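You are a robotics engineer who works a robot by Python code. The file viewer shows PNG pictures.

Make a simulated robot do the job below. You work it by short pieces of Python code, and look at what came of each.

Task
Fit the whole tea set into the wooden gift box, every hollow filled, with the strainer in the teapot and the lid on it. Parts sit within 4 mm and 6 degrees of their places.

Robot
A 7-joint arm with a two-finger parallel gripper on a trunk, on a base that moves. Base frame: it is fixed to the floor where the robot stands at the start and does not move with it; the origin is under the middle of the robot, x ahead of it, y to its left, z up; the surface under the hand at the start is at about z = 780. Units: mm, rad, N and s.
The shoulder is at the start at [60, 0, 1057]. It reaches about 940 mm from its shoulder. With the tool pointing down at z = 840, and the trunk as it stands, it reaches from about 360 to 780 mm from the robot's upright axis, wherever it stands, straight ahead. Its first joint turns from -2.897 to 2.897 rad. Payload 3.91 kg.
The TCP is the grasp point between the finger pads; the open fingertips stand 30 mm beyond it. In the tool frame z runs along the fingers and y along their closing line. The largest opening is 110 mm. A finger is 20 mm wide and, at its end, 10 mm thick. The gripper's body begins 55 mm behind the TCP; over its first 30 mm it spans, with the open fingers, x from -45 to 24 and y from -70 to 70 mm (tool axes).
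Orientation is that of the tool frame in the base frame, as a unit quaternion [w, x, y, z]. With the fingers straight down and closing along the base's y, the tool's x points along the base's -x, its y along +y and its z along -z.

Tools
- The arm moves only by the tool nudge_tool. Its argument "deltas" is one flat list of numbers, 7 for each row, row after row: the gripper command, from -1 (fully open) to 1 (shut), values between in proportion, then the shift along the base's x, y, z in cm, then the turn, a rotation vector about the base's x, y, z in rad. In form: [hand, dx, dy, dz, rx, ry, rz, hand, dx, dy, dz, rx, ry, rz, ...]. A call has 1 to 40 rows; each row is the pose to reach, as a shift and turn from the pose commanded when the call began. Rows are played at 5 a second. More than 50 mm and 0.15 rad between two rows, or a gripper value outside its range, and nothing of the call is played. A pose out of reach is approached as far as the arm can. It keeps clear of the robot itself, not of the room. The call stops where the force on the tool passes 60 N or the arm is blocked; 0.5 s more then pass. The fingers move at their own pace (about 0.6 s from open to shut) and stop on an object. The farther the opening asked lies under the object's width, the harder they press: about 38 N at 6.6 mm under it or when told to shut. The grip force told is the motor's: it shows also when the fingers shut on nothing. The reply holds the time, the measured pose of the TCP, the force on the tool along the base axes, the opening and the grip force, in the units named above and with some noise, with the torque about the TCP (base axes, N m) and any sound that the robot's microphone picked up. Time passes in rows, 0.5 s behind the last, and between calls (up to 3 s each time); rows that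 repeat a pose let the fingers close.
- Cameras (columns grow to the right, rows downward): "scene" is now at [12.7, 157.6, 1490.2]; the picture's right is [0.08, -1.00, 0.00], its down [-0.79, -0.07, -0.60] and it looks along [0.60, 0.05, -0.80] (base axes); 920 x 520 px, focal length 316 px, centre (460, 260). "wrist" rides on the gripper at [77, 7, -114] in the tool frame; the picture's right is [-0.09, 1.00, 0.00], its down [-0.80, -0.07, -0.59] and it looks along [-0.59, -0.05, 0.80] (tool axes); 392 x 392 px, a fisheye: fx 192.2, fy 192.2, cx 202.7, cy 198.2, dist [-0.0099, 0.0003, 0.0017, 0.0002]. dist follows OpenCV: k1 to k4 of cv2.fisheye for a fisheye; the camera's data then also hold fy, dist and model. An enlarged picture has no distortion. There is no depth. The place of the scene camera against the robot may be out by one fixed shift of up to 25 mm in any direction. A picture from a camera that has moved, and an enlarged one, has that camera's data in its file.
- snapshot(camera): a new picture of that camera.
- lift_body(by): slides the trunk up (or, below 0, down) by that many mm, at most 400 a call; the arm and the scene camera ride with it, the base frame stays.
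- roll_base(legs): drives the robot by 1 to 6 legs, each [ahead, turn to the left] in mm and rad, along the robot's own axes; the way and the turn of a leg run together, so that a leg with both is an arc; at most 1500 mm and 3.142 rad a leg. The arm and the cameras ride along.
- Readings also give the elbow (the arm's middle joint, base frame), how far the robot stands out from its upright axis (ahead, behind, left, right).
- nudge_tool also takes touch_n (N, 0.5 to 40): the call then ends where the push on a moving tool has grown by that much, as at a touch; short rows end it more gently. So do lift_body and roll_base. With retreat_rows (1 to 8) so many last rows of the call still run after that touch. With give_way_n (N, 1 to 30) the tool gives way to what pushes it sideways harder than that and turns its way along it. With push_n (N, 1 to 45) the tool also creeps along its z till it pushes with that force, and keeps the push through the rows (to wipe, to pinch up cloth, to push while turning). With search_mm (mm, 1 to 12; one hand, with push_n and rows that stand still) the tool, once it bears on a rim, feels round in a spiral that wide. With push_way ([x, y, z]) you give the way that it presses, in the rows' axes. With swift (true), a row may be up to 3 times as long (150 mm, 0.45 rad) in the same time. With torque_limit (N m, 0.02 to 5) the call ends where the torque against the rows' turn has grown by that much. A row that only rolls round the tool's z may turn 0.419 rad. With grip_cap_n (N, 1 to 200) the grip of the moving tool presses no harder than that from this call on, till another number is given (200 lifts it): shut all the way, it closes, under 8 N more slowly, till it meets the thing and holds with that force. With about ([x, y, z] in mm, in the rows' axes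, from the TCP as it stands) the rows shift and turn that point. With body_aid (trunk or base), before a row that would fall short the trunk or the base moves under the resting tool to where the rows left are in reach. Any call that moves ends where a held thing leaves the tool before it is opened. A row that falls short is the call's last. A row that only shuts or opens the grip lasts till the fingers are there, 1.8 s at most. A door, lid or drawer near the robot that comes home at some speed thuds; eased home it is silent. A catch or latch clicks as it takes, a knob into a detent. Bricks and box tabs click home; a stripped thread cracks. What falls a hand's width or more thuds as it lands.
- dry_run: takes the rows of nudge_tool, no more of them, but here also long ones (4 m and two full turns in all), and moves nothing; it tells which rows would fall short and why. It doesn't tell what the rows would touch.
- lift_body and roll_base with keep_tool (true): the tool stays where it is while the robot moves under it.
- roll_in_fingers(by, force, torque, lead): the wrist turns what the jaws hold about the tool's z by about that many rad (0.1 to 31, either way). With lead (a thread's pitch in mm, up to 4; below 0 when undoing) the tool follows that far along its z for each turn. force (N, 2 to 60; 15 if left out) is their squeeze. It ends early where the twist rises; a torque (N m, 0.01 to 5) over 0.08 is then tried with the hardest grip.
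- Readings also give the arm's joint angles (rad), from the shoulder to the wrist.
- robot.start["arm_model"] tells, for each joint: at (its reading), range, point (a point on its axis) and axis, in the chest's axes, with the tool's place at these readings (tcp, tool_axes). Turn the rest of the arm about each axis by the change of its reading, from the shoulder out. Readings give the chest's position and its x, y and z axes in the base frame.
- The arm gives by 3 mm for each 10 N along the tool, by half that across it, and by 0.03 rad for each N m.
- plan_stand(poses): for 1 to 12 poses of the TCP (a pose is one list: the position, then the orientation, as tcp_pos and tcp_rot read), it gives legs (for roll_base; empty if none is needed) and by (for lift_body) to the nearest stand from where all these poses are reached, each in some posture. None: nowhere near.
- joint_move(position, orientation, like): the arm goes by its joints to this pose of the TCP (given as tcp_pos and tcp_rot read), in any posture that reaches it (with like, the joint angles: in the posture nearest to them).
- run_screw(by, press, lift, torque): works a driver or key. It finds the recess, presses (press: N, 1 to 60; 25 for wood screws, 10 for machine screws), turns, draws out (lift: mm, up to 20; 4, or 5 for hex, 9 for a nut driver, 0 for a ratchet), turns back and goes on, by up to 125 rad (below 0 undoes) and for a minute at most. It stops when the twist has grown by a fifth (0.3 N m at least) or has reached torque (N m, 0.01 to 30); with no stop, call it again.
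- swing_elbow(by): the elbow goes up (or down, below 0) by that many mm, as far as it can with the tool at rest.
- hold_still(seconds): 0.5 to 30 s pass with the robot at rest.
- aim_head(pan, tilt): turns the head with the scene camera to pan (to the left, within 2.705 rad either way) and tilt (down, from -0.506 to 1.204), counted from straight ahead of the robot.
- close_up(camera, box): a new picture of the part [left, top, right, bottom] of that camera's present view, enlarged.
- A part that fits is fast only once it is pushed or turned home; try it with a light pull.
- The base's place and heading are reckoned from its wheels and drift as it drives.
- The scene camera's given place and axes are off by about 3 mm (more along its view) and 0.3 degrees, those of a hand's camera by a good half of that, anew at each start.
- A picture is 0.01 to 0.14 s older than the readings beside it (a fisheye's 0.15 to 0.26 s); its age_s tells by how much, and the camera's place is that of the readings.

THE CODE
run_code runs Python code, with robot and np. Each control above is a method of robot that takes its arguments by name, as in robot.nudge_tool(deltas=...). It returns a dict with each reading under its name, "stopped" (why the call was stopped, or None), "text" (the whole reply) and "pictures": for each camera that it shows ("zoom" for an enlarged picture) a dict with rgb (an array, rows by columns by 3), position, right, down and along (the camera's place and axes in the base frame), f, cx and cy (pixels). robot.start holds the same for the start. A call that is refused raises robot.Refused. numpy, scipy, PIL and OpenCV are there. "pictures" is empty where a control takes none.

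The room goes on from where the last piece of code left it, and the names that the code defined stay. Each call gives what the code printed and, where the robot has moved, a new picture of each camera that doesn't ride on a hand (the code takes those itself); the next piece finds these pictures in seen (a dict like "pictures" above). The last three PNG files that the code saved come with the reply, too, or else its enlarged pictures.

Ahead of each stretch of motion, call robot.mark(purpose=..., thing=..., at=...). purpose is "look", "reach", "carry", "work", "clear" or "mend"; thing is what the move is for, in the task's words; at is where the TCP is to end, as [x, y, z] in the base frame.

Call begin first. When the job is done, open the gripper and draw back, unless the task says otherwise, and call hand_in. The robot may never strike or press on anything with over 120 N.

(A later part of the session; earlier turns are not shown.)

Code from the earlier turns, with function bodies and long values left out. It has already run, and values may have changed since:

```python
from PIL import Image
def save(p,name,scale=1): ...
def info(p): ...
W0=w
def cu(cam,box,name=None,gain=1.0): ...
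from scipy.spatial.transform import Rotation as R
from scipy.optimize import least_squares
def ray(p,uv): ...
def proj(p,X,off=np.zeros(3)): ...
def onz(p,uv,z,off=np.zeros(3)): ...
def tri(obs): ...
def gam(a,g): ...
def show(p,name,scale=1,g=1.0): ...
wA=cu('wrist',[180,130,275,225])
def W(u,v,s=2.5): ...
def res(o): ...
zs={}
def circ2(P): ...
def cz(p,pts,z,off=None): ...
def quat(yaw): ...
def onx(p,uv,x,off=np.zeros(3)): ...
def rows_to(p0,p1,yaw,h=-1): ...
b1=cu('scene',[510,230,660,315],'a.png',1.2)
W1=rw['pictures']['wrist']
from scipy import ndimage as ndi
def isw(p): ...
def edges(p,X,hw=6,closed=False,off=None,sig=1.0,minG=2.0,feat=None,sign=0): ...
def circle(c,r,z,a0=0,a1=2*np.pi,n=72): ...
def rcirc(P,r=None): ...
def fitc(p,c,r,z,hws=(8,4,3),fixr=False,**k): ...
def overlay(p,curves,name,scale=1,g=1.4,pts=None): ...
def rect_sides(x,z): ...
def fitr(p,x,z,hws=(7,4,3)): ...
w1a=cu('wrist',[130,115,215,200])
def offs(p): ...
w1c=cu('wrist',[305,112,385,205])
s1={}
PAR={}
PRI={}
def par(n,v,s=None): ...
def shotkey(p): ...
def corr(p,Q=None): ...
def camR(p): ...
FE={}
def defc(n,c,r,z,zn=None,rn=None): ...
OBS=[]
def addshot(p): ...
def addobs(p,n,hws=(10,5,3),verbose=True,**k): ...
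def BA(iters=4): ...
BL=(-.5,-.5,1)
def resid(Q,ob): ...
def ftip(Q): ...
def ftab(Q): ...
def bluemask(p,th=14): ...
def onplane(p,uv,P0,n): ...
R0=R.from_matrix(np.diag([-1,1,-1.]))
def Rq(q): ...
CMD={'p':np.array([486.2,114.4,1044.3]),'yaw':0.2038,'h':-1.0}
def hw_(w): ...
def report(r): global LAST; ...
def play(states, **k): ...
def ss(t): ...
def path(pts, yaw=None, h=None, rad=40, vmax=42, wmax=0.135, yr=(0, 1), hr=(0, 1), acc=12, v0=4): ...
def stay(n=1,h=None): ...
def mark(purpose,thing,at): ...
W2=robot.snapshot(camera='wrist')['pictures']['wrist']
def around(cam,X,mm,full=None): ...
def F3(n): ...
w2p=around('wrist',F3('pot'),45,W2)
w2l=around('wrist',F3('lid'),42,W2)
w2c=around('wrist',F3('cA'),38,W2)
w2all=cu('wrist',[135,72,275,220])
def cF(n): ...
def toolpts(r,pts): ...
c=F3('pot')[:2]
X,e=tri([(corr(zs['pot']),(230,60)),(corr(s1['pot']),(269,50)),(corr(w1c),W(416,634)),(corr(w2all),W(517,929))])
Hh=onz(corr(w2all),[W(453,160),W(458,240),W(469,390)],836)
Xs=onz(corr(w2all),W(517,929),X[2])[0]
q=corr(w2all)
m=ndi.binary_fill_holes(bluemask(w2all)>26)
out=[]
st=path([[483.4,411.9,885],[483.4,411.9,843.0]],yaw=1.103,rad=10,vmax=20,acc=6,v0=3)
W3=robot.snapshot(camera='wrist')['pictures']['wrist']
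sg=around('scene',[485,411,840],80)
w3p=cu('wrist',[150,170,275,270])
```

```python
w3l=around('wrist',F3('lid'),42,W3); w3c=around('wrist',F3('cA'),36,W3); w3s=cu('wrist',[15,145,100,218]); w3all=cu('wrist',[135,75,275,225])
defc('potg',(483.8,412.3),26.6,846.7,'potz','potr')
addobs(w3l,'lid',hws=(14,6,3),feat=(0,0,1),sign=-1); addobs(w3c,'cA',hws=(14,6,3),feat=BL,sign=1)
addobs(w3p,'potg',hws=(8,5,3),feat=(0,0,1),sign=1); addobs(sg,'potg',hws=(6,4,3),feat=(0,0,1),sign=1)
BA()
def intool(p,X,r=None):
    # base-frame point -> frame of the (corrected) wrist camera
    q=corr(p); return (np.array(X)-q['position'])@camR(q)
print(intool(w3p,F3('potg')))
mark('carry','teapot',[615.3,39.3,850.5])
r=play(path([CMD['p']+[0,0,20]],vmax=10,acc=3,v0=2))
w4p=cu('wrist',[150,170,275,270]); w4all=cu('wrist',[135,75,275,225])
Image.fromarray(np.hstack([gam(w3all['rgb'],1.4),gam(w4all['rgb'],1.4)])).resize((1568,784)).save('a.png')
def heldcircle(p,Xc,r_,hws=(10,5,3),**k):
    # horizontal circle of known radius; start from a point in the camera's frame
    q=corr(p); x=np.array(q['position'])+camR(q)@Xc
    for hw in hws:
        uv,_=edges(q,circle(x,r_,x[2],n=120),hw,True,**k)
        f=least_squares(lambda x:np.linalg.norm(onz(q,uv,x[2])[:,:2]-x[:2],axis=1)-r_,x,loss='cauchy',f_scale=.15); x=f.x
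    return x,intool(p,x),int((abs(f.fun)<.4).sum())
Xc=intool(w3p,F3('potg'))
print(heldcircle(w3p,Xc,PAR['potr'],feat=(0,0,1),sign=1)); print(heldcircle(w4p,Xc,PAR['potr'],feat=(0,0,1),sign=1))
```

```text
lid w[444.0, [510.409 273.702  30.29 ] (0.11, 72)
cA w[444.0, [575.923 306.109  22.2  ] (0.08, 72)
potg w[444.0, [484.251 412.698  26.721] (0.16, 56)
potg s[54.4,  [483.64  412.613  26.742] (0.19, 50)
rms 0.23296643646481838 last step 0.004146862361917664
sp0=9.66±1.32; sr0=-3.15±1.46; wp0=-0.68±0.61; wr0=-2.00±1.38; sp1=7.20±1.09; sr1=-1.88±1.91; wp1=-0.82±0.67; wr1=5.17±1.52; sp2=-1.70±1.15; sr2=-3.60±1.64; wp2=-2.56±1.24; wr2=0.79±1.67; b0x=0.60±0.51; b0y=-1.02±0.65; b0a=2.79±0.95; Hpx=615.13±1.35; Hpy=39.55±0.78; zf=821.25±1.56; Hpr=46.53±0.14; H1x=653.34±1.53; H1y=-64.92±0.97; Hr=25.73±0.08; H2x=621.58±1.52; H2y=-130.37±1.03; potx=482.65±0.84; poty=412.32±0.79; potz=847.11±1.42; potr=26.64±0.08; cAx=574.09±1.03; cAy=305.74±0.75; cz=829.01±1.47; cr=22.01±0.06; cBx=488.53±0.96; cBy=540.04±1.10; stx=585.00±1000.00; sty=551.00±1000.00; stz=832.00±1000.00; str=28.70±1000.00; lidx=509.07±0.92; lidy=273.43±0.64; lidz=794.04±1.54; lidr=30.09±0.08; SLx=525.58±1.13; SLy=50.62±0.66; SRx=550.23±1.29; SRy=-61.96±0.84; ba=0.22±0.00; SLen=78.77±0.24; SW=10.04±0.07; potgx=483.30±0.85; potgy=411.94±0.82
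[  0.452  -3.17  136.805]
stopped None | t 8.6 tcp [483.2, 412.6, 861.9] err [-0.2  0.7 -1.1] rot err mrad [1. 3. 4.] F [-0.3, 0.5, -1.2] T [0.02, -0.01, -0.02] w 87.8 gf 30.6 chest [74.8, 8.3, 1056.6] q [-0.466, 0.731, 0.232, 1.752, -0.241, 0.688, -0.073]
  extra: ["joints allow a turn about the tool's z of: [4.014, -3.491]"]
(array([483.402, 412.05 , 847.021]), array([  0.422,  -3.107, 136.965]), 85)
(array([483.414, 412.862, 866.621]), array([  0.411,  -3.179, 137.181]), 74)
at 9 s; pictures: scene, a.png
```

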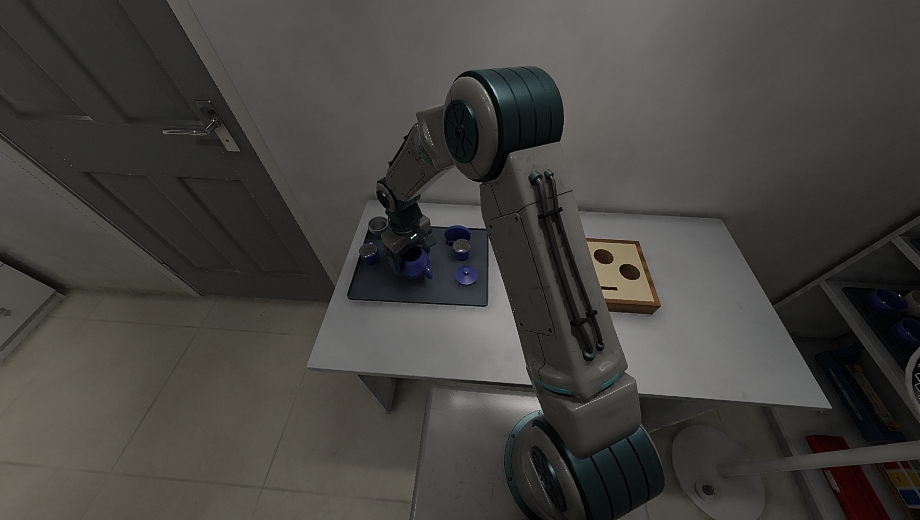

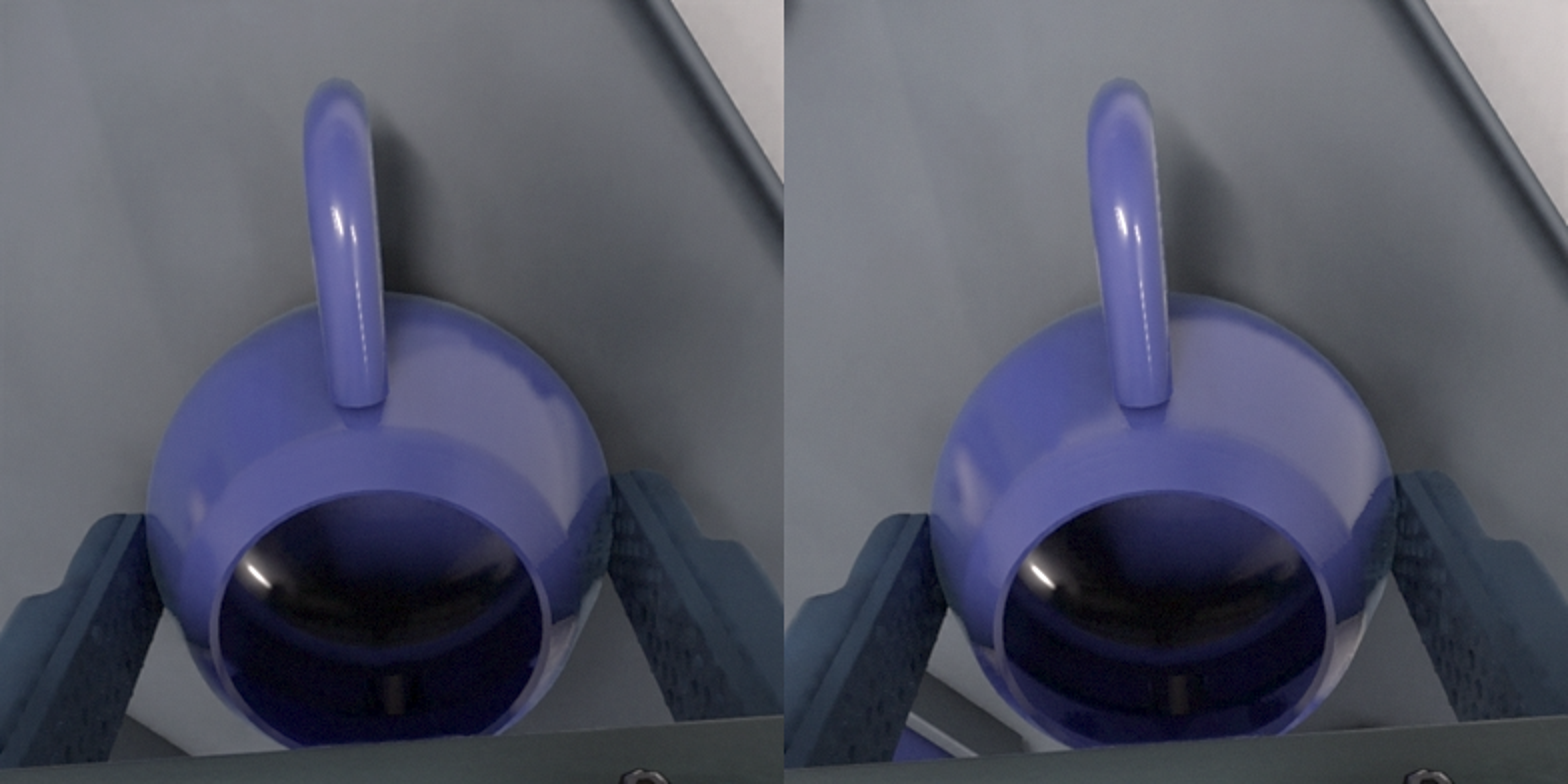

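```python
def pothead(pall,pp):
    x,_,_=heldcircle(pp,Xc,PAR['potr'],feat=(0,0,1),sign=1); q=corr(pall)
    f_=bluemask(pall); out=[]
    for v in (60,70,80,90,100):
        row=f_[v,135:205]; th=(row.max()+np.median(row[:8]))/2-3; ii=np.where(row>th)[0]; u=135+(ii[0]+ii[-1]+1)/2
        Hh=onz(q,(u,v+.5),x[2]-(19 if v<75 else 14))[0]; out.append(np.arctan2(x[1]-Hh[1],x[0]-Hh[0]))
    return x,np.array(out)
x,hd=pothead(w4all,w4p); print(x,hd)
def tyaw(r): 
    return CMD['yaw']+(Rq(r['tcp_rot'])*(R.from_rotvec([0,0,CMD['yaw']])*R0).inv()).as_rotvec()[2]
dy=np.median(hd)-tyaw(LAST); print(dy,PAR['ba'])
yawP=PAR['ba']-np.pi/2-dy
H=F3('Hp')
st=path([[483.4,411.9,930],[H[0]+.5,H[1],935],[H[0]+.5,H[1],890]],yaw=yawP,rad=[55,40],vmax=35,wmax=0.14,yr=(.06,.95),acc=9,v0=4); print(len(st))
r=play(st)
W5=robot.snapshot(camera='wrist')['pictures']['wrist']; show(W5,'a.png',2.5,1.2)
w5p=cu('wrist',[150,170,275,270]); w5all=cu('wrist',[135,75,275,225]); show(w5all,'b.png',2.5,1.3)
sg5=around('scene',[615,39,850],90); overlay(corr(sg5),[cF('Hp')],'c.png',1.2,1.6)
```

```text
[483.414 412.862 866.621] [1.109 1.111 1.109 1.108 1.108]
0.0014180953815365882 0.21567190729362384
24
stopped None | t 13.6 tcp [614.3, 40.0, 889.8] err [-1.3  0.4 -0.2] rot err mrad [-3. -3.  1.] F [0.1, -0.3, -1.9] T [0.03, -0.01, -0.01] w 87.8 gf 30.5 chest [74.9, 8.1, 1056.6] q [-0.112, 0.614, -0.347, 1.915, 0.319, 0.663, 1.129]
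  extra: ["joints allow a turn about the tool's z of: [2.443, -5.236]"]
at 14 s; pictures: scene, a.png, b.png, c.png
```

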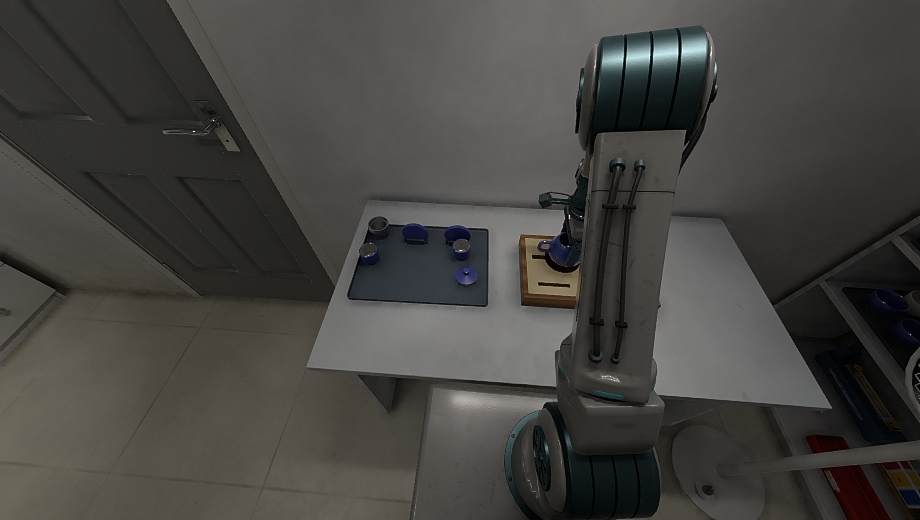

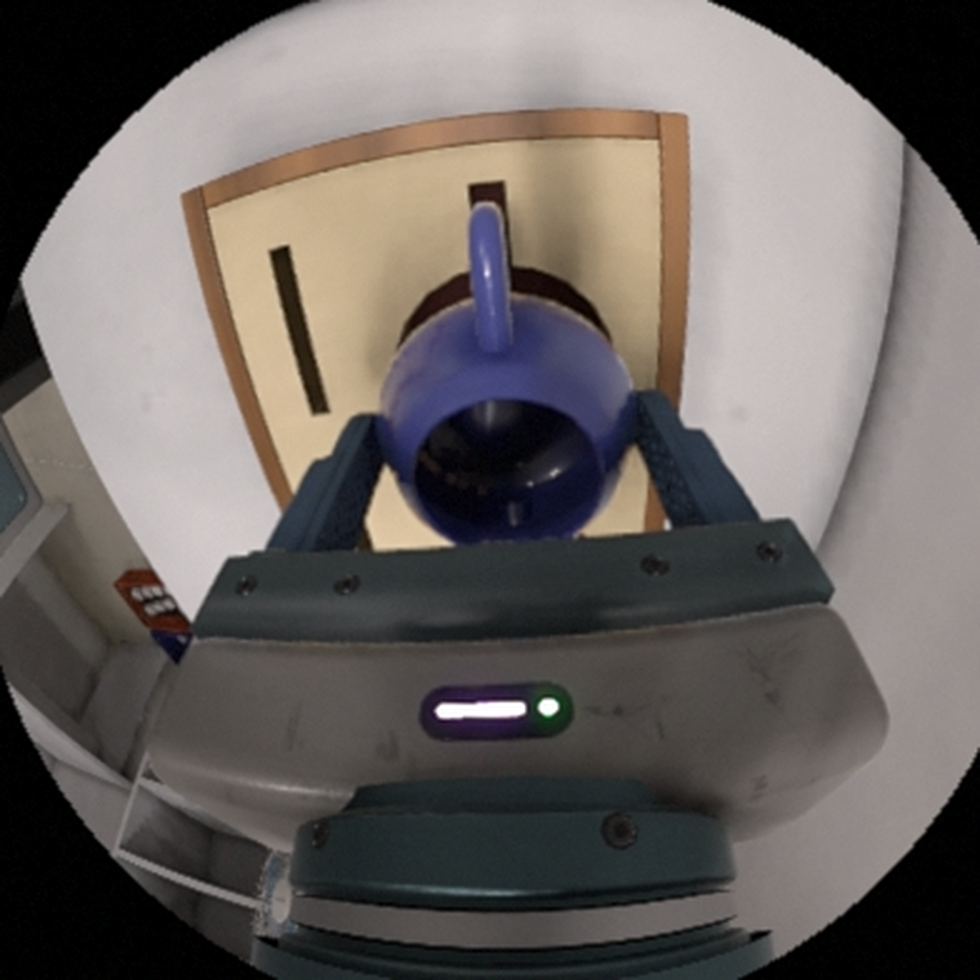

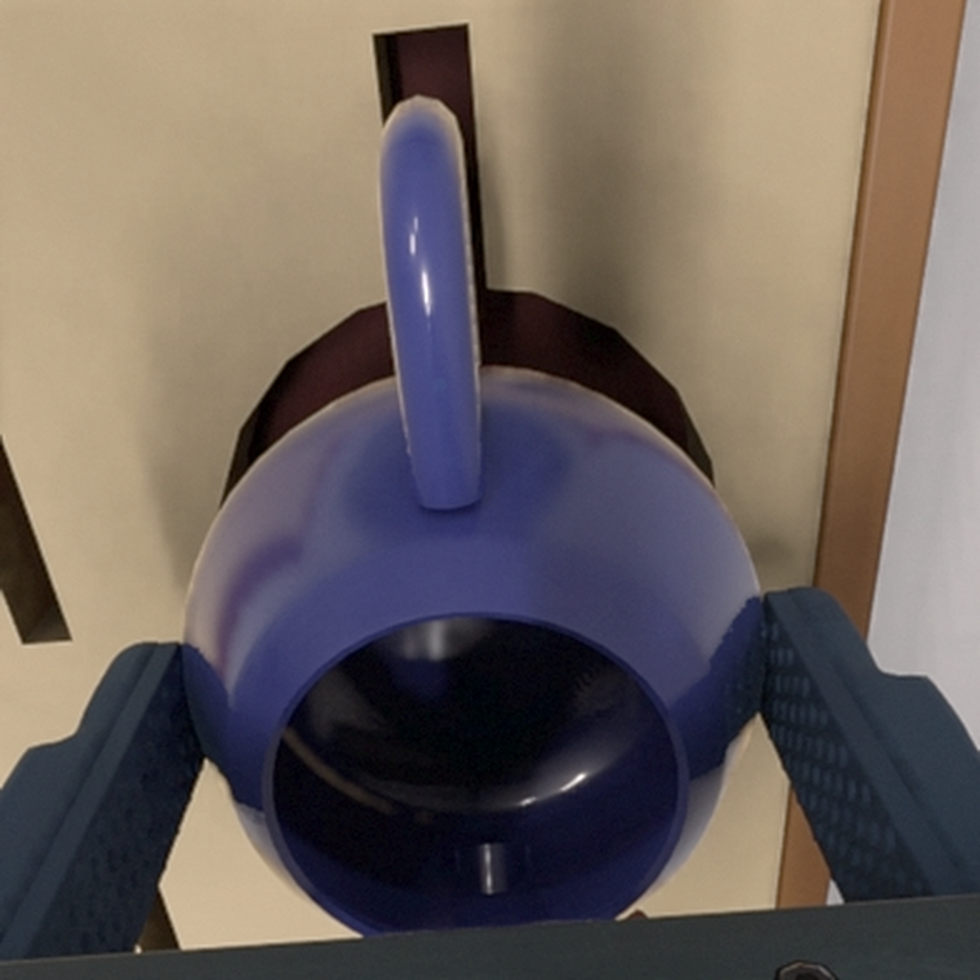

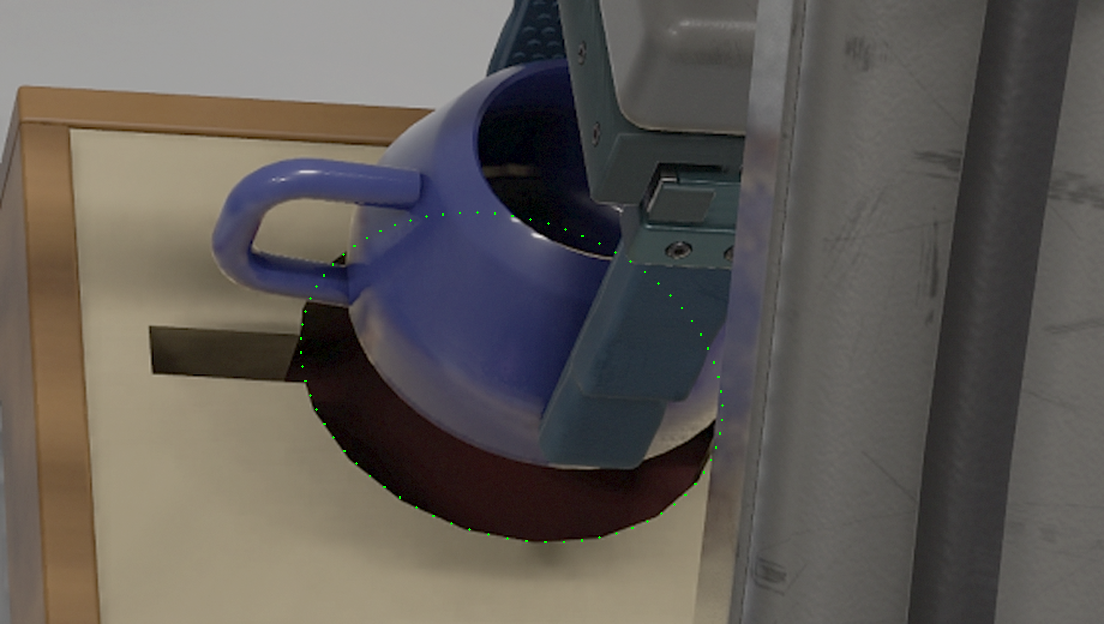

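```python
w5s=around('wrist',F3('SL'),52,W5)
addobs(w5s,'SL',hws=(12,5,3))
def addarc(p,n,a0,a1,hws=(8,3),N=50,**k):
    addshot(p); q=corr(p); v=[PAR[a] for a in FE[n][1:]]; c=np.array(v[:2])
    for hw in hws:
        uv,_=edges(q,circle(c,v[3],v[2],a0,a1,N),hw,**k); P=onz(q,uv,v[2])[:,:2]
        f=least_squares(lambda c:np.linalg.norm(P-c,axis=1)-v[3],c,loss='cauchy',f_scale=.3); c=f.x
    g=abs(f.fun)<.5; OBS.append((p,n,uv[g])); print(n,c,int(g.sum()))
addarc(w5all,'Hp',1.79-1.25,1.79+1.25,feat=(1,1,0))
addarc(sg5,'Hp',2.0,4.2,feat=(1,1,0))
x,xc,n=heldcircle(w5p,Xc,PAR['potr'],feat=(0,0,1),sign=1); print(x,xc,n)
defc('poth',x,26.6,x[2],None,'potr')
addobs(w5p,'poth',hws=(5,3),feat=(0,0,1),sign=1); addarc(sg5,'poth',0.6,2.3,hws=(5,3),feat=(0,0,1))
BA()
q=corr(w5all); E=onz(q,[W(373,35),W(468,24)],PAR['zf']); m=E.mean(0); print(E,np.arctan2(PAR['Hpy']-m[1],PAR['Hpx']-m[0]))
print(pothead(w5all,w5p),F3('poth')-F3('Hp'))
```

```text
SL w[605.2, [555.493 -71.276   0.218 331.873   9.881] 0.24
Hp [613.759  41.351] 27
Hp [615.337  40.057] 50
[615.659  41.72  892.895] [  0.413  -3.125 136.925] 86
poth w[605.2, [615.65   41.747  26.642] (0.11, 53)
poth [618.459  39.2  ] 46
rms 0.35230016357856087 last step 0.0028413782468497063
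sp0=10.78±1.13; sr0=-6.93±1.32; wp0=-0.23±0.33; wr0=2.35±1.19; sp1=4.63±1.02; sr1=-4.37±1.51; wp1=0.70±0.60; wr1=5.62±1.22; sp2=-2.71±1.10; sr2=-2.32±1.39; wp2=-1.39±0.81; wr2=2.06±1.43; b0x=0.37±0.50; b0y=-1.44±0.64; b0a=3.25±0.93; Hpx=615.75±0.44; Hpy=40.03±0.39; zf=818.55±0.99; Hpr=46.59±0.09; H1x=654.01±0.57; H1y=-64.70±0.53; Hr=25.75±0.06; H2x=622.23±0.61; H2y=-130.37±0.57; potx=483.06±0.46; poty=414.09±0.44; potz=845.46±1.00; potr=26.75±0.06; cAx=574.50±0.45; cAy=307.00±0.37; cz=827.23±1.04; cr=22.07±0.05; cBx=489.01±0.66; cBy=542.51±0.66; stx=585.00±1000.00; sty=551.00±1000.00; stz=832.00±1000.00; str=28.70±1000.00; lidx=509.17±0.36; lidy=274.60±0.31; lidz=792.29±1.05; lidr=30.17±0.05; SLx=526.42±0.34; SLy=50.98±0.33; SRx=550.94±0.47; SRy=-61.94±0.45; ba=0.22±0.00; SLen=78.96±0.18; SW=10.08±0.06; potgx=483.60±0.46; potgy=413.83±0.47; pothx=616.49±0.41; pothy=39.76±0.41; pothz=893.64±0.95
[[591.902 119.703 818.545]
 [605.322 122.681 818.545]] -1.362649942009231
(array([616.512,  39.887, 893.912]), array([-1.362, -1.358, -1.359, -1.359, -1.357])) [ 0.739 -0.262 75.093]
at 14 s; pictures: 081_zoom.png
```

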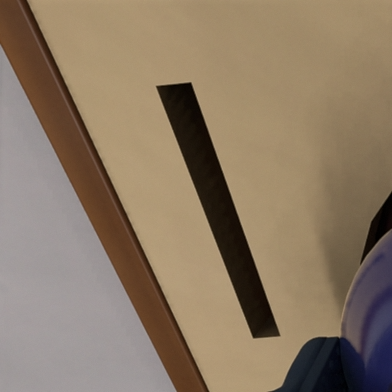

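```python
def drop(p,n=None): OBS[:]=[o for o in OBS if not(o[0] is p and (n is None or o[1]==n))]
drop(w5s); drop(w5all); drop(sg5,'poth')
addobs(w5s,'SL',hws=(8,4,3)); addarc(w5all,'Hp',1.79-1.1,1.79+1.1,hws=(4,3),feat=(1,1,0)); addarc(sg5,'poth',0.6,2.3,hws=(4,3),feat=(0,0,1))
BA()
def chk(k=100):
    print([(o[1],o[0]['_k'][:7],round(float(np.sqrt(np.mean(resid(PAR,o)**2))),2)) for o in OBS[-k:]])
    for kk in dict.fromkeys(o[0]['_k'] for o in OBS[-k:]): print(kk[:24],np.round([PAR[kk+str(i)] for i in range(6)],1))
chk()
print(pothead(w5all,w5p),F3('poth')-F3('Hp'))
overlay(corr(w5s),rect_sides([PAR[a] for a in FE['SL'][1:6]],PAR['zf']),'a.png',2); overlay(corr(w5all),[cF('Hp'),cF('poth'),circle(F3('poth'),44.8,PAR['pothz']-35)],'b.png',2.5); overlay(corr(sg5),[cF('Hp'),cF('poth'),circle(F3('poth'),44.8,PAR['pothz']-35)],'c.png',1.3)
```

```text
SL w[605.2, [526.188  52.744   0.218  76.059  10.116] 0.1
Hp [613.618  39.698] 30
poth [616.632  39.481] 37
rms 0.4247238604591251 last step 0.0006697636690366175
sp0=11.78±1.13; sr0=-7.07±1.32; wp0=-0.13±0.33; wr0=1.67±1.18; sp1=4.48±1.02; sr1=-6.01±1.51; wp1=0.84±0.60; wr1=6.95±1.21; sp2=-3.50±1.10; sr2=-1.76±1.39; wp2=-1.66±0.81; wr2=1.46±1.43; b0x=0.22±0.50; b0y=-1.35±0.64; b0a=2.69±0.93; Hpx=615.46±0.43; Hpy=40.18±0.39; zf=818.57±0.99; Hpr=46.49±0.09; H1x=653.56±0.57; H1y=-64.40±0.53; Hr=25.73±0.06; H2x=621.72±0.61; H2y=-130.04±0.57; potx=483.05±0.46; poty=414.63±0.44; potz=845.49±1.00; potr=26.83±0.06; cAx=574.52±0.45; cAy=307.39±0.36; cz=827.21±1.04; cr=22.09±0.05; cBx=489.15±0.66; cBy=543.37±0.66; stx=585.00±1000.00; sty=551.00±1000.00; stz=832.00±1000.00; str=28.70±1000.00; lidx=509.08±0.36; lidy=275.00±0.31; lidz=792.25±1.05; lidr=30.19±0.06; SLx=526.07±0.34; SLy=51.42±0.32; SRx=550.54±0.47; SRy=-61.66±0.45; ba=0.22±0.00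; SLen=78.47±0.17; SW=10.08±0.06; potgx=483.44±0.46; potgy=414.35±0.47; pothx=616.96±0.41; pothy=39.45±0.41; pothz=894.14±0.95
[('Hp', 's[55.2,', 0.41), ('H1', 's[55.2,', 0.26), ('H2', 's[55.2,', 0.27), ('SL', 's[55.2,', 0.3), ('SR', 's[55.2,', 0.23), ('Hp', 's[12.7,', 0.35), ('H1', 's[12.7,', 0.2), ('H2', 's[12.7,', 0.23), ('SL', 's[12.7,', 0.28), ('SR', 's[12.7,', 0.17), ('Hp', 'w[410.7', 0.35), ('SL', 'w[410.7', 0.35), ('H2', 'w[410.7', 0.22), ('SR', 'w[410.7', 0.16), ('Hp', 'w[348.8', 0.45), ('SL', 'w[348.8', 0.23), ('H2', 'w[348.8', 0.28), ('SR', 'w[348.8', 0.19), ('pot', 's[12.7,', 0.22), ('pot', 's[55.2,', 0.23), ('pot', 'w[348.8', 0.32), ('pot', 'w[410.7', 0.22), ('cA', 's[12.7,', 0.2), ('cB', 's[12.7,', 0.19), ('cA', 's[55.2,', 0.23), ('cB', 's[55.2,', 0.2), ('cA', 'w[348.8', 0.24), ('cB', 'w[348.8', 0.33), ('cB', 'w[410.7', 0.25), ('lid', 's[12.7,', 0.15), ('lid', 's[55.2,', 0.16), ('lid', 'w[410.7', 0.18), ('lid', 'w[348.8', 0.17), ('pot', 'w[444.4', 0.3), ('lid', 'w[444.4', 0.14), ('cA', 'w[444.4', 0.17), ('lid', 'w[444.0', 0.18), ('cA', 'w[444.0', 0.17), ('potg', 'w[444.0', 0.54), ('potg', 's[54.4,', 0.35), ('Hp', 's[54.9,', 0.42), ('poth', 'w[605.2', 0.59), ('SL', 'w[605.2', 1.19), ('Hp', 'w[605.2', 1.82), ('poth', 's[54.9,', 0.74)]
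s[55.2, 165.0, 1490.2][0 [-0.1 -0.1  0.   0.3  0.2 -0.4]
s[12.7, 157.6, 1490.2][0 [ 0.2  0.1 -0.3  0.1 -0.3  0.7]
w[410.7, 104.8, 1159.3][ [-0.1  0.1 -0.6  0.1  1.4  1.3]
w[348.8, 27.0, 1159.1][0 [-0.4 -0.3 -0.8 -0.6  2.8 -0.6]
w[444.4, 345.1, 1013.7][ [ 1.   0.4 -0.2  3.7  1.  -2.3]
w[444.0, 346.7, 957.6][0 [-0.7 -0.2 -1.   2.2  1.8 -1.5]
s[54.4, 165.1, 1490.2][0 [-0.1 -0.  -0.  -0.2  0.4  0.1]
s[54.9, 164.8, 1490.2][0 [-0.1 -0.   0.2 -0.1  0.1 -0.1]
w[605.2, 118.4, 1002.8][ [ 0.3 -0.1  2.6 -0.6  3.4  3.8]
(array([617.005,  39.687, 894.69 ]), array([-1.356, -1.352, -1.353, -1.354, -1.351])) [ 1.496 -0.734 75.573]
at 14 s; pictures: a.png, b.png, c.png
```

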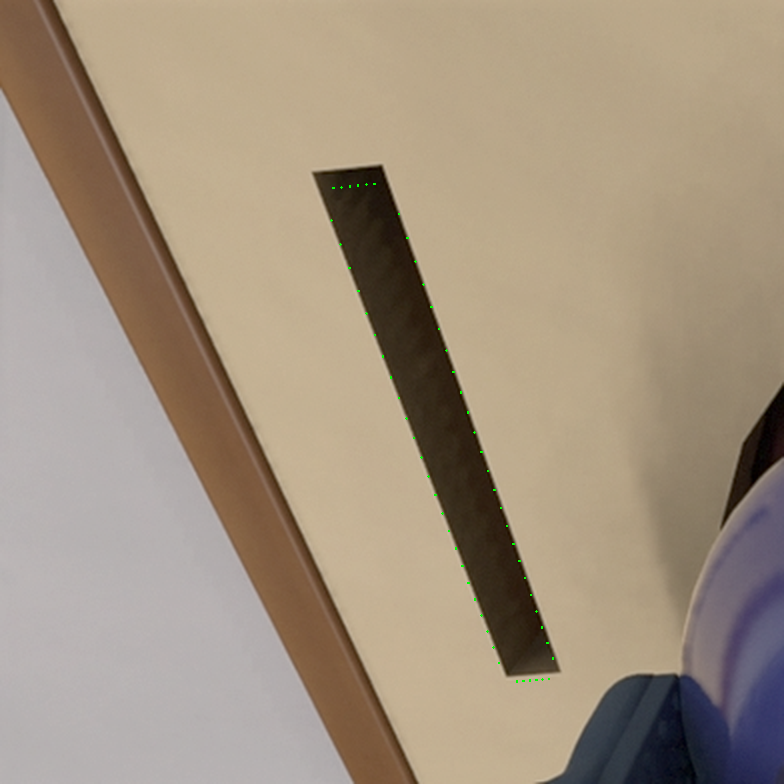

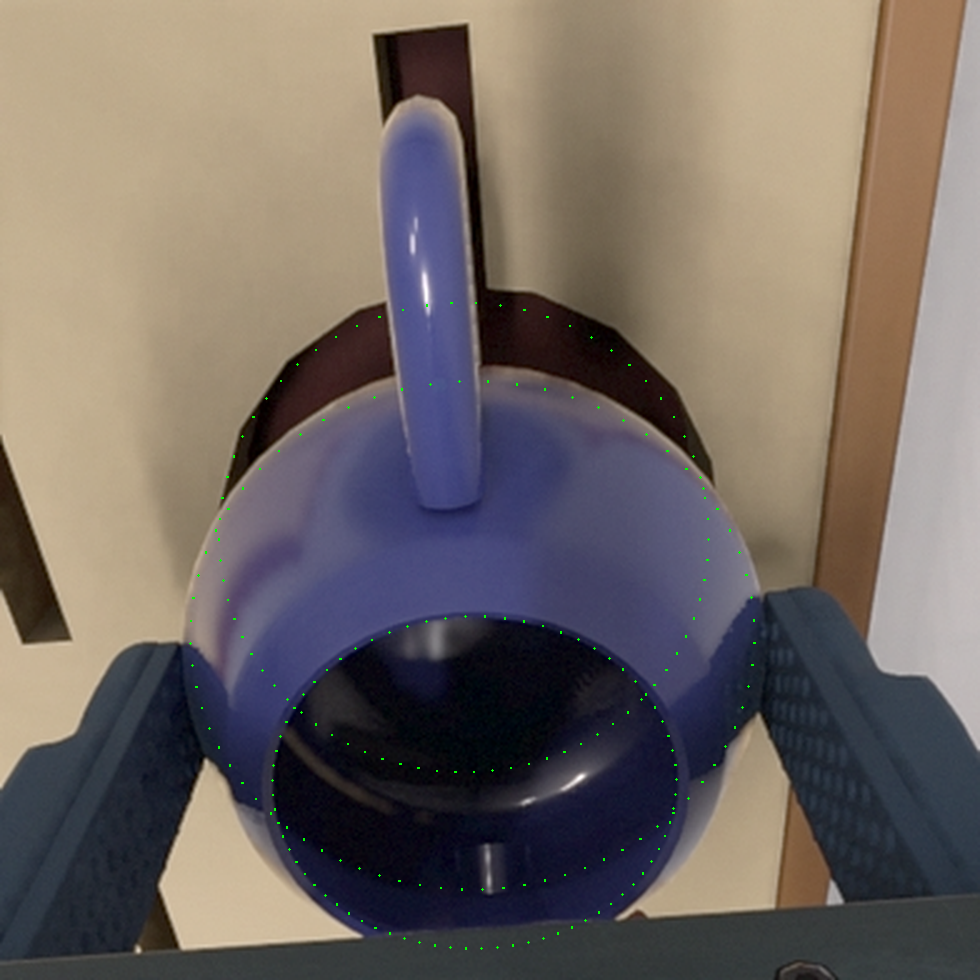

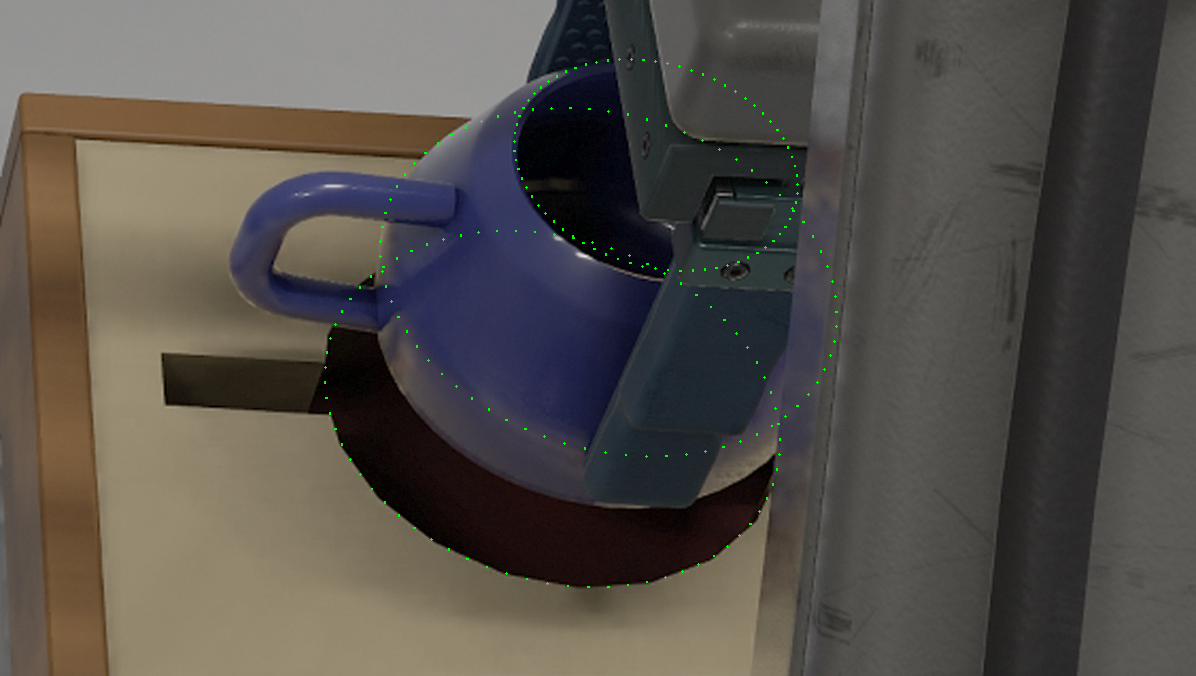

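```python
drop(w5s); drop(w5all); drop(sg5,'poth')
def fitr(p,x,z,hws=(7,4,3),minG=8):
    x=np.array(x,float)
    for hw in hws:
        UV=[]
        for s in rect_sides(x,z):
            # foam is bright, the slot dark: take the edge of that sign
            uv=proj(p,s,offs(p)); cc=proj(p,[x[0],x[1],z],offs(p))[0]; T=uv[-1]-uv[0]; N=np.array([T[1],-T[0]])
            UV.append(edges(p,s,hw,feat=(.5,.5,0),sign=1 if N@(uv.mean(0)-cc)>0 else -1,minG=minG)[0])
        Ps=[onz(p,u,z,offs(p))[:,:2] if len(u) else np.zeros((0,2)) for u in UV]; x0=x.copy()
        def rs(x):
            cx,cy,a,L,Wd=x; u=np.array([-np.sin(a),np.cos(a)]); v=np.array([np.cos(a),np.sin(a)]); c=x[:2]
            return np.r_[(Ps[0]-c)@v-Wd/2,(Ps[1]-c)@u-L/2,(Ps[2]-c)@v+Wd/2,(Ps[3]-c)@u+L/2,0.02*(x[3:]-x0[3:]),1e-3*(x[:2]-x0[:2])]
        f=least_squares(rs,x); x=f.x
    return x,UV,round(float(np.std(f.fun)),2)
addobs(w5s,'SL',hws=(16,4,3))
addarc(w5all,'Hp',1.79-1.2,1.79+1.2,hws=(12,4,3),feat=(.5,.5,0),minG=15)
BA(); chk(8)
addarc(sg5,'poth',0.8,3.0,hws=(12,5,3),feat=(0,0,1),minG=4)
BA(); chk(8)
print(pothead(w5all,w5p),F3('poth')-F3('Hp'))
overlay(corr(w5s),rect_sides([PAR[a] for a in FE['SL'][1:6]],PAR['zf']),'a.png',2); overlay(corr(w5all),[cF('Hp'),cF('poth'),circle(F3('poth'),44.8,PAR['pothz']-35)],'b.png',2.5); overlay(corr(sg5),[cF('Hp'),cF('poth'),circle(F3('poth'),44.8,PAR['pothz']-35)],'c.png',1.3,pts=OBS[-1][2])
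```

```text
SL w[605.2, [525.842  53.089   0.223  79.418  10.178] 0.01
Hp [616.158  42.702] 42
rms 0.2726232768102049 last step 0.0015095753272783903
sp0=11.01±1.17; sr0=-3.71±1.35; wp0=0.36±0.34; wr0=-0.29±1.24; sp1=6.78±1.03; sr1=-5.53±1.55; wp1=0.87±0.60; wr1=7.98±1.22; sp2=-2.19±1.09; sr2=-5.11±1.38; wp2=-1.00±0.84; wr2=-1.48±1.42; b0x=0.30±0.50; b0y=-1.02±0.64; b0a=2.80±0.93; Hpx=617.21±0.43; Hpy=41.58±0.39; zf=818.68±0.99; Hpr=46.66±0.09; H1x=655.79±0.57; H1y=-63.08±0.53; Hr=25.79±0.06; H2x=624.11±0.60; H2y=-128.85±0.57; potx=482.72±0.47; poty=415.02±0.44; potz=845.86±1.03; potr=26.73±0.06; cAx=574.71±0.46; cAy=308.42±0.37; cz=827.57±1.07; cr=22.08±0.05; cBx=488.38±0.66; cBy=543.43±0.66; stx=585.00±1000.00; sty=551.00±1000.00; stz=832.00±1000.00; str=28.70±1000.00; lidx=509.56±0.37; lidy=275.82±0.31; lidz=792.55±1.07; lidr=30.17±0.06; SLx=527.42±0.34; SLy=52.42±0.32; SRx=552.43±0.47; SRy=-60.54±0.45; ba=0.22±0.00; SLen=78.98±0.17; SW=10.07±0.06; potgx=483.29±0.47; potgy=414.69±0.47; pothx=617.66±0.42; pothy=39.10±0.45; pothz=893.65±1.04
[('lid', 'w[444.0', 0.15), ('cA', 'w[444.0', 0.16), ('potg', 'w[444.0', 0.54), ('potg', 's[54.4,', 0.35), ('Hp', 's[54.9,', 0.27), ('poth', 'w[605.2', 0.4), ('SL', 'w[605.2', 0.23), ('Hp', 'w[605.2', 0.42)]
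w[444.0, 346.7, 957.6][0 [-0.5 -0.4 -0.7  1.1  1.5 -1. ]
s[54.4, 165.1, 1490.2][0 [-0.   0.1 -0.   0.1  0.2  0.2]
s[54.9, 164.8, 1490.2][0 [-0.   0.  -0.   0.1  0.1  0.1]
w[605.2, 118.4, 1002.8][ [ 0.3 -0.5  1.4 -0.7  1.4  1.1]
poth [615.87   40.106] 50
rms 0.29179736245260895 last step 0.0016444862527009716
sp0=12.50±1.12; sr0=-4.35±1.28; wp0=-0.05±0.33; wr0=-2.07±1.16; sp1=6.32±0.99; sr1=-7.06±1.49; wp1=0.20±0.59; wr1=8.46±1.21; sp2=-2.09±1.09; sr2=-5.02±1.38; wp2=-0.51±0.81; wr2=-1.71±1.42; b0x=0.52±0.50; b0y=-0.94±0.64; b0a=2.86±0.93; Hpx=617.10±0.43; Hpy=41.47±0.39; zf=818.67±0.99; Hpr=46.60±0.08; H1x=655.63±0.57; H1y=-62.97±0.53; Hr=25.75±0.06; H2x=623.98±0.60; H2y=-128.68±0.57; potx=483.12±0.46; poty=415.00±0.44; potz=845.26±0.99; potr=26.77±0.06; cAx=575.16±0.45; cAy=308.35±0.37; cz=826.95±1.04; cr=22.09±0.05; cBx=488.77±0.66; cBy=543.63±0.66; stx=585.00±1000.00; sty=551.00±1000.00; stz=832.00±1000.00; str=28.70±1000.00; lidx=510.00±0.35; lidy=275.74±0.31; lidz=791.85±1.04; lidr=30.19±0.05; SLx=527.46±0.34; SLy=52.32±0.32; SRx=552.41±0.46; SRy=-60.51±0.45; ba=0.22±0.00; SLen=78.80±0.17; SW=10.05±0.06; potgx=483.64±0.46; potgy=414.62±0.47; pothx=617.21±0.41; pothy=39.19±0.41; pothz=892.49±0.94
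[('cA', 'w[444.0', 0.16), ('potg', 'w[444.0', 0.55), ('potg', 's[54.4,', 0.35), ('Hp', 's[54.9,', 0.47), ('poth', 'w[605.2', 0.47), ('SL', 'w[605.2', 0.38), ('Hp', 'w[605.2', 0.71), ('poth', 's[54.9,', 0.34)]
w[444.0, 346.7, 957.6][0 [-0.4 -0.3 -0.6  0.8  1.5 -0.9]
s[54.4, 165.1, 1490.2][0 [-0.1  0.  -0.   0.   0.3  0.2]
s[54.9, 164.8, 1490.2][0 [-0.  -0.1  0.1  0.1  0.1 -0.3]
w[605.2, 118.4, 1002.8][ [ 0.3 -0.4  1.1 -3.1  1.4  2.7]
(array([617.271,  39.066, 892.469]), array([-1.354, -1.35 , -1.352, -1.352, -1.35 ])) [ 0.108 -2.279 73.822]
at 14 s; pictures: a.png, b.png, c.png
```

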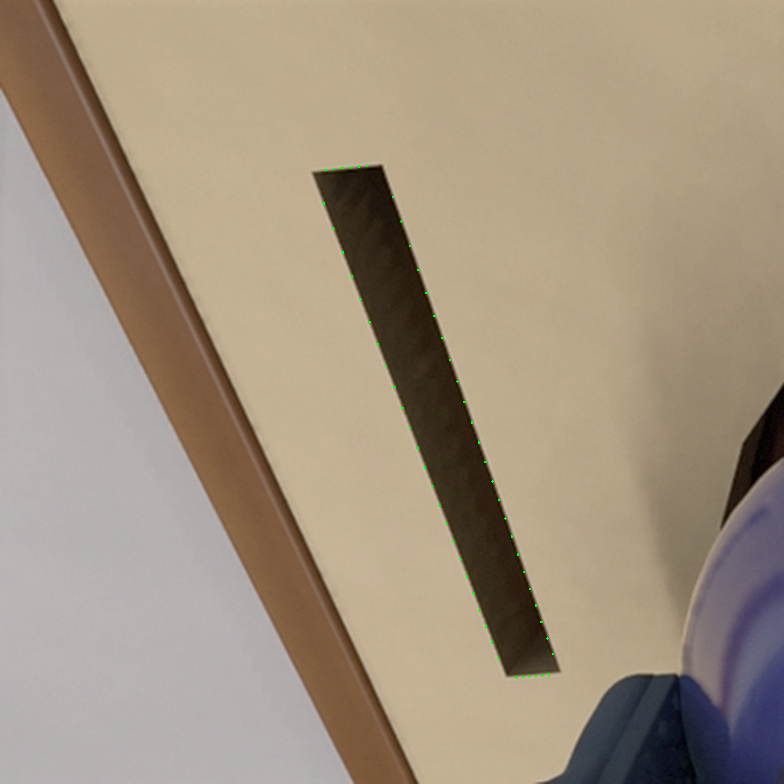

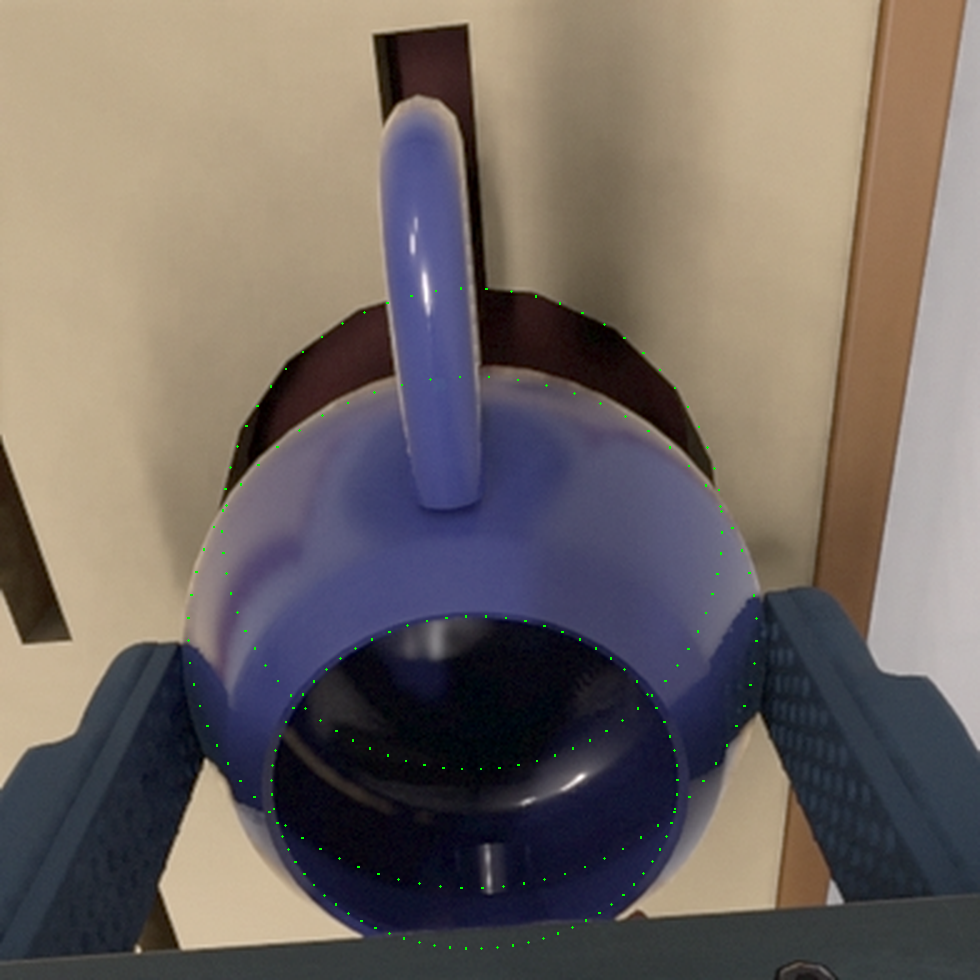

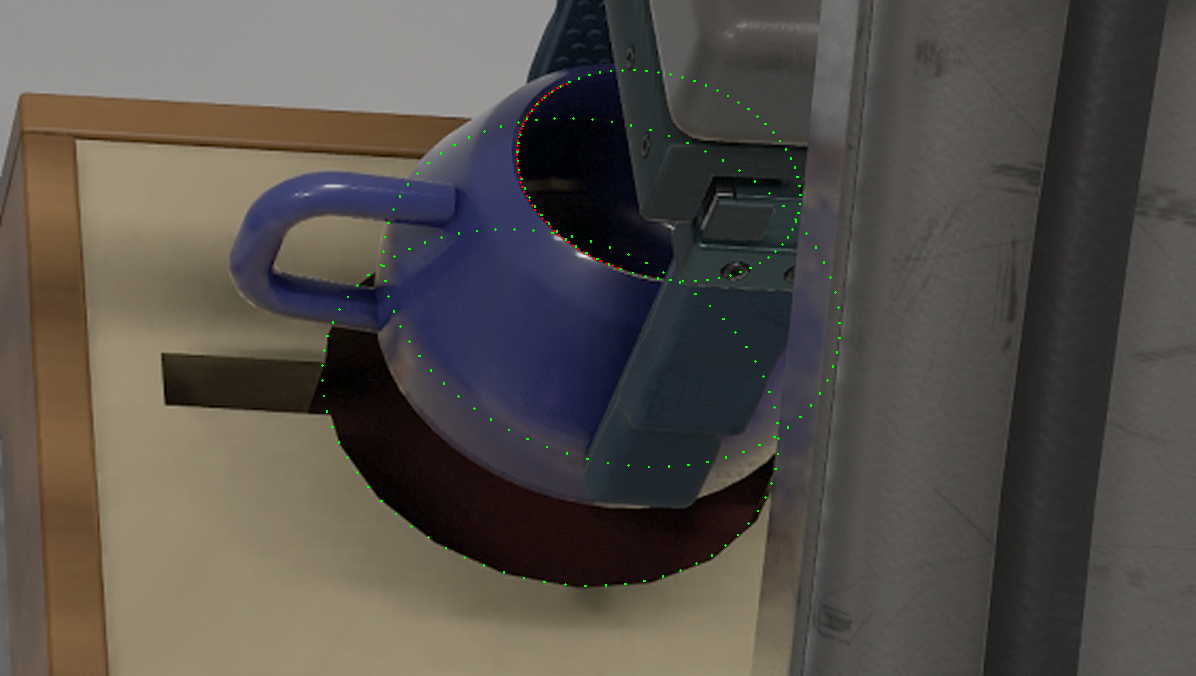

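```python
def addshot(p):
    corr(p);k=p['_k']
    for i in range(6): par(k+str(i),0,([.9,.9,.9,2.5,2.5,2.5] if isw(p) else [.3,.3,.3,1,1,1])[i])
for n in PRI:
    if '[' in n: i=int(n[-1]); PRI[n]=(0,([.9,.9,.9,2.5,2.5,2.5] if n[0]=='w' else [.3,.3,.3,1,1,1])[i])
BA(); chk()
print(pothead(w5all,w5p),F3('poth')-F3('Hp'))
Mc=np.array([[-0.09,1,0],[-0.80,-0.07,-0.59],[-0.59,-0.05,0.80]]).T
for Wp,cm in [(W0,([424.5,20.8,1044.4],0)),(W1,([486.2,114.4,1044.3],.2038)),(W2,([485.6,411,900],1.099)),(W3,([483.4,411.9,843],1.103)),(w4p,([483.4,411.9,863],1.103)),(W5,(CMD['p'],CMD['yaw']))]:
    Rt=(R.from_rotvec([0,0,cm[1]])*R0).as_matrix()
    for q in (Wp,corr(Wp)):
        Mrel=Rt.T@camR(q); U,_,Vt=np.linalg.svd(Mc)
        print(Rt.T@(np.array(q['position'])-cm[0]),R.from_matrix(Mrel@(U@Vt).T).as_rotvec()*1e3,end='   ')
    print()
q=corr(w5all); E=onz(q,[W(373,35),W(468,24)],PAR['zf']); m=E.mean(0); print(E,np.arctan2(PAR['Hpy']-m[1],PAR['Hpx']-m[0]),PAR['ba']-np.pi/2)
```

```text
rms 0.2651863910613684 last step 0.013243923001706995
sp0=11.44±1.36; sr0=-5.02±1.41; wp0=-0.40±0.55; wr0=-2.51±1.44; sp1=5.43±1.06; sr1=-5.04±1.86; wp1=0.08±0.70; wr1=6.06±1.64; sp2=-1.20±1.74; sr2=-2.67±1.84; wp2=-0.49±1.03; wr2=0.50±1.87; b0x=0.80±0.64; b0y=-0.27±0.84; b0a=3.10±1.27; Hpx=616.32±0.80; Hpy=41.04±0.63; zf=819.37±1.27; Hpr=46.50±0.14; H1x=654.43±0.98; H1y=-63.31±0.86; Hr=25.70±0.08; H2x=622.67±1.00; H2y=-128.81±0.97; potx=484.15±0.76; poty=414.57±0.82; potz=845.21±1.26; potr=26.75±0.08; cAx=575.64±0.77; cAy=307.67±0.66; cz=827.01±1.31; cr=22.06±0.07; cBx=490.06±0.99; cBy=542.94±1.17; stx=585.00±1000.00; sty=551.00±1000.00; stz=832.00±1000.00; str=28.70±1000.00; lidx=510.44±0.64; lidy=275.31±0.57; lidz=792.00±1.35; lidr=30.15±0.09; SLx=526.90±0.65; SLy=52.09±0.55; SRx=551.46±0.80;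 SRy=-60.54±0.77; ba=0.22±0.00; SLen=78.66±0.25; SW=10.03±0.06; potgx=484.55±0.77; potgy=414.10±0.84; pothx=616.54±0.79; pothy=38.86±0.64; pothz=893.04±1.16
[('Hp', 's[55.2,', 0.31), ('H1', 's[55.2,', 0.25), ('H2', 's[55.2,', 0.25), ('SL', 's[55.2,', 0.14), ('SR', 's[55.2,', 0.14), ('Hp', 's[12.7,', 0.28), ('H1', 's[12.7,', 0.19), ('H2', 's[12.7,', 0.23), ('SL', 's[12.7,', 0.13), ('SR', 's[12.7,', 0.07), ('Hp', 'w[410.7', 0.3), ('SL', 'w[410.7', 0.12), ('H2', 'w[410.7', 0.19), ('SR', 'w[410.7', 0.09), ('Hp', 'w[348.8', 0.36), ('SL', 'w[348.8', 0.08), ('H2', 'w[348.8', 0.26), ('SR', 'w[348.8', 0.12), ('pot', 's[12.7,', 0.21), ('pot', 's[55.2,', 0.24), ('pot', 'w[348.8', 0.3), ('pot', 'w[410.7', 0.18), ('cA', 's[12.7,', 0.16), ('cB', 's[12.7,', 0.16), ('cA', 's[55.2,', 0.17), ('cB', 's[55.2,', 0.18), ('cA', 'w[348.8', 0.24), ('cB', 'w[348.8', 0.32), ('cB', 'w[410.7', 0.23), ('lid', 's[12.7,', 0.12), ('lid', 's[55.2,', 0.13), ('lid', 'w[410.7', 0.16), ('lid', 'w[348.8', 0.17), ('pot', 'w[444.4', 0.26), ('lid', 'w[444.4', 0.14), ('cA', 'w[444.4', 0.13), ('lid', 'w[444.0', 0.14), ('cA', 'w[444.0', 0.15), ('potg', 'w[444.0', 0.55), ('potg', 's[54.4,', 0.34), ('Hp', 's[54.9,', 0.42), ('poth', 'w[605.2', 0.49), ('SL', 'w[605.2', 0.28), ('Hp', 'w[605.2', 0.64), ('poth', 's[54.9,', 0.32)]
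s[55.2, 165.0, 1490.2][0 [-0.1  0.   0.   0.2  0.2  0.2]
s[12.7, 157.6, 1490.2][0 [ 0.1  0.  -0.1 -0.2 -0.1  0.4]
w[410.7, 104.8, 1159.3][ [-0.5  1.1 -0.3  0.5  0.8  1.4]
w[348.8, 27.0, 1159.1][0 [-0.9 -0.2 -0.7  0.5  2.5 -0.8]
w[444.4, 345.1, 1013.7][ [ 1.4  0.2  0.1  1.8  1.6 -1.7]
w[444.0, 346.7, 957.6][0 [-0.  -0.4 -0.6  0.7  2.3 -0.4]
s[54.4, 165.1, 1490.2][0 [-0.   0.  -0.  -0.1  0.4  0.2]
s[54.9, 164.8, 1490.2][0 [-0.  -0.1  0.1  0.2  0.  -0.4]
w[605.2, 118.4, 1002.8][ [ 0.3 -0.7  1.6 -5.3  1.4  3.6]
(array([616.599,  38.776, 893.056]), array([-1.356, -1.352, -1.354, -1.354, -1.352])) [ 0.226 -2.181 73.67 ]
[  75.7    6.2 -114.7] [-0.431 -1.124  0.653]   [  75.888    6.443 -114.621] [-5.84  -1.601 -4.88 ]   
[  75.88     5.879 -115.   ] [0.909 0.674 0.726]   [  76.323    6.456 -115.175] [-4.732 -1.592 -3.833]   
[  77.426    6.748 -113.7  ] [ 0.072 -0.753  2.352]   [  76.899    5.111 -114.217] [-7.094 -4.612  0.909]   
[  75.961    5.767 -114.6  ] [-1.357 -0.325 -2.271]   [  76.572    5.005 -114.461] [-8.658 -2.922 -5.099]   
[  75.785    6.304 -114.2  ] [-1.924  0.129 -1.966]   [  76.039    5.926 -114.641] [-6.863 -2.822 -5.152]   
[  79.262    6.575 -112.8  ] [-1.517 -5.524  0.199]   [  79.301    6.273 -114.441] [ -3.986 -13.348  -6.677]   
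[[591.847 117.455 819.366]
 [605.05  120.466 819.366]] -1.3453944622649454 -1.3549804541881856
at 14 s; pictures: none, as the robot has not moved
```

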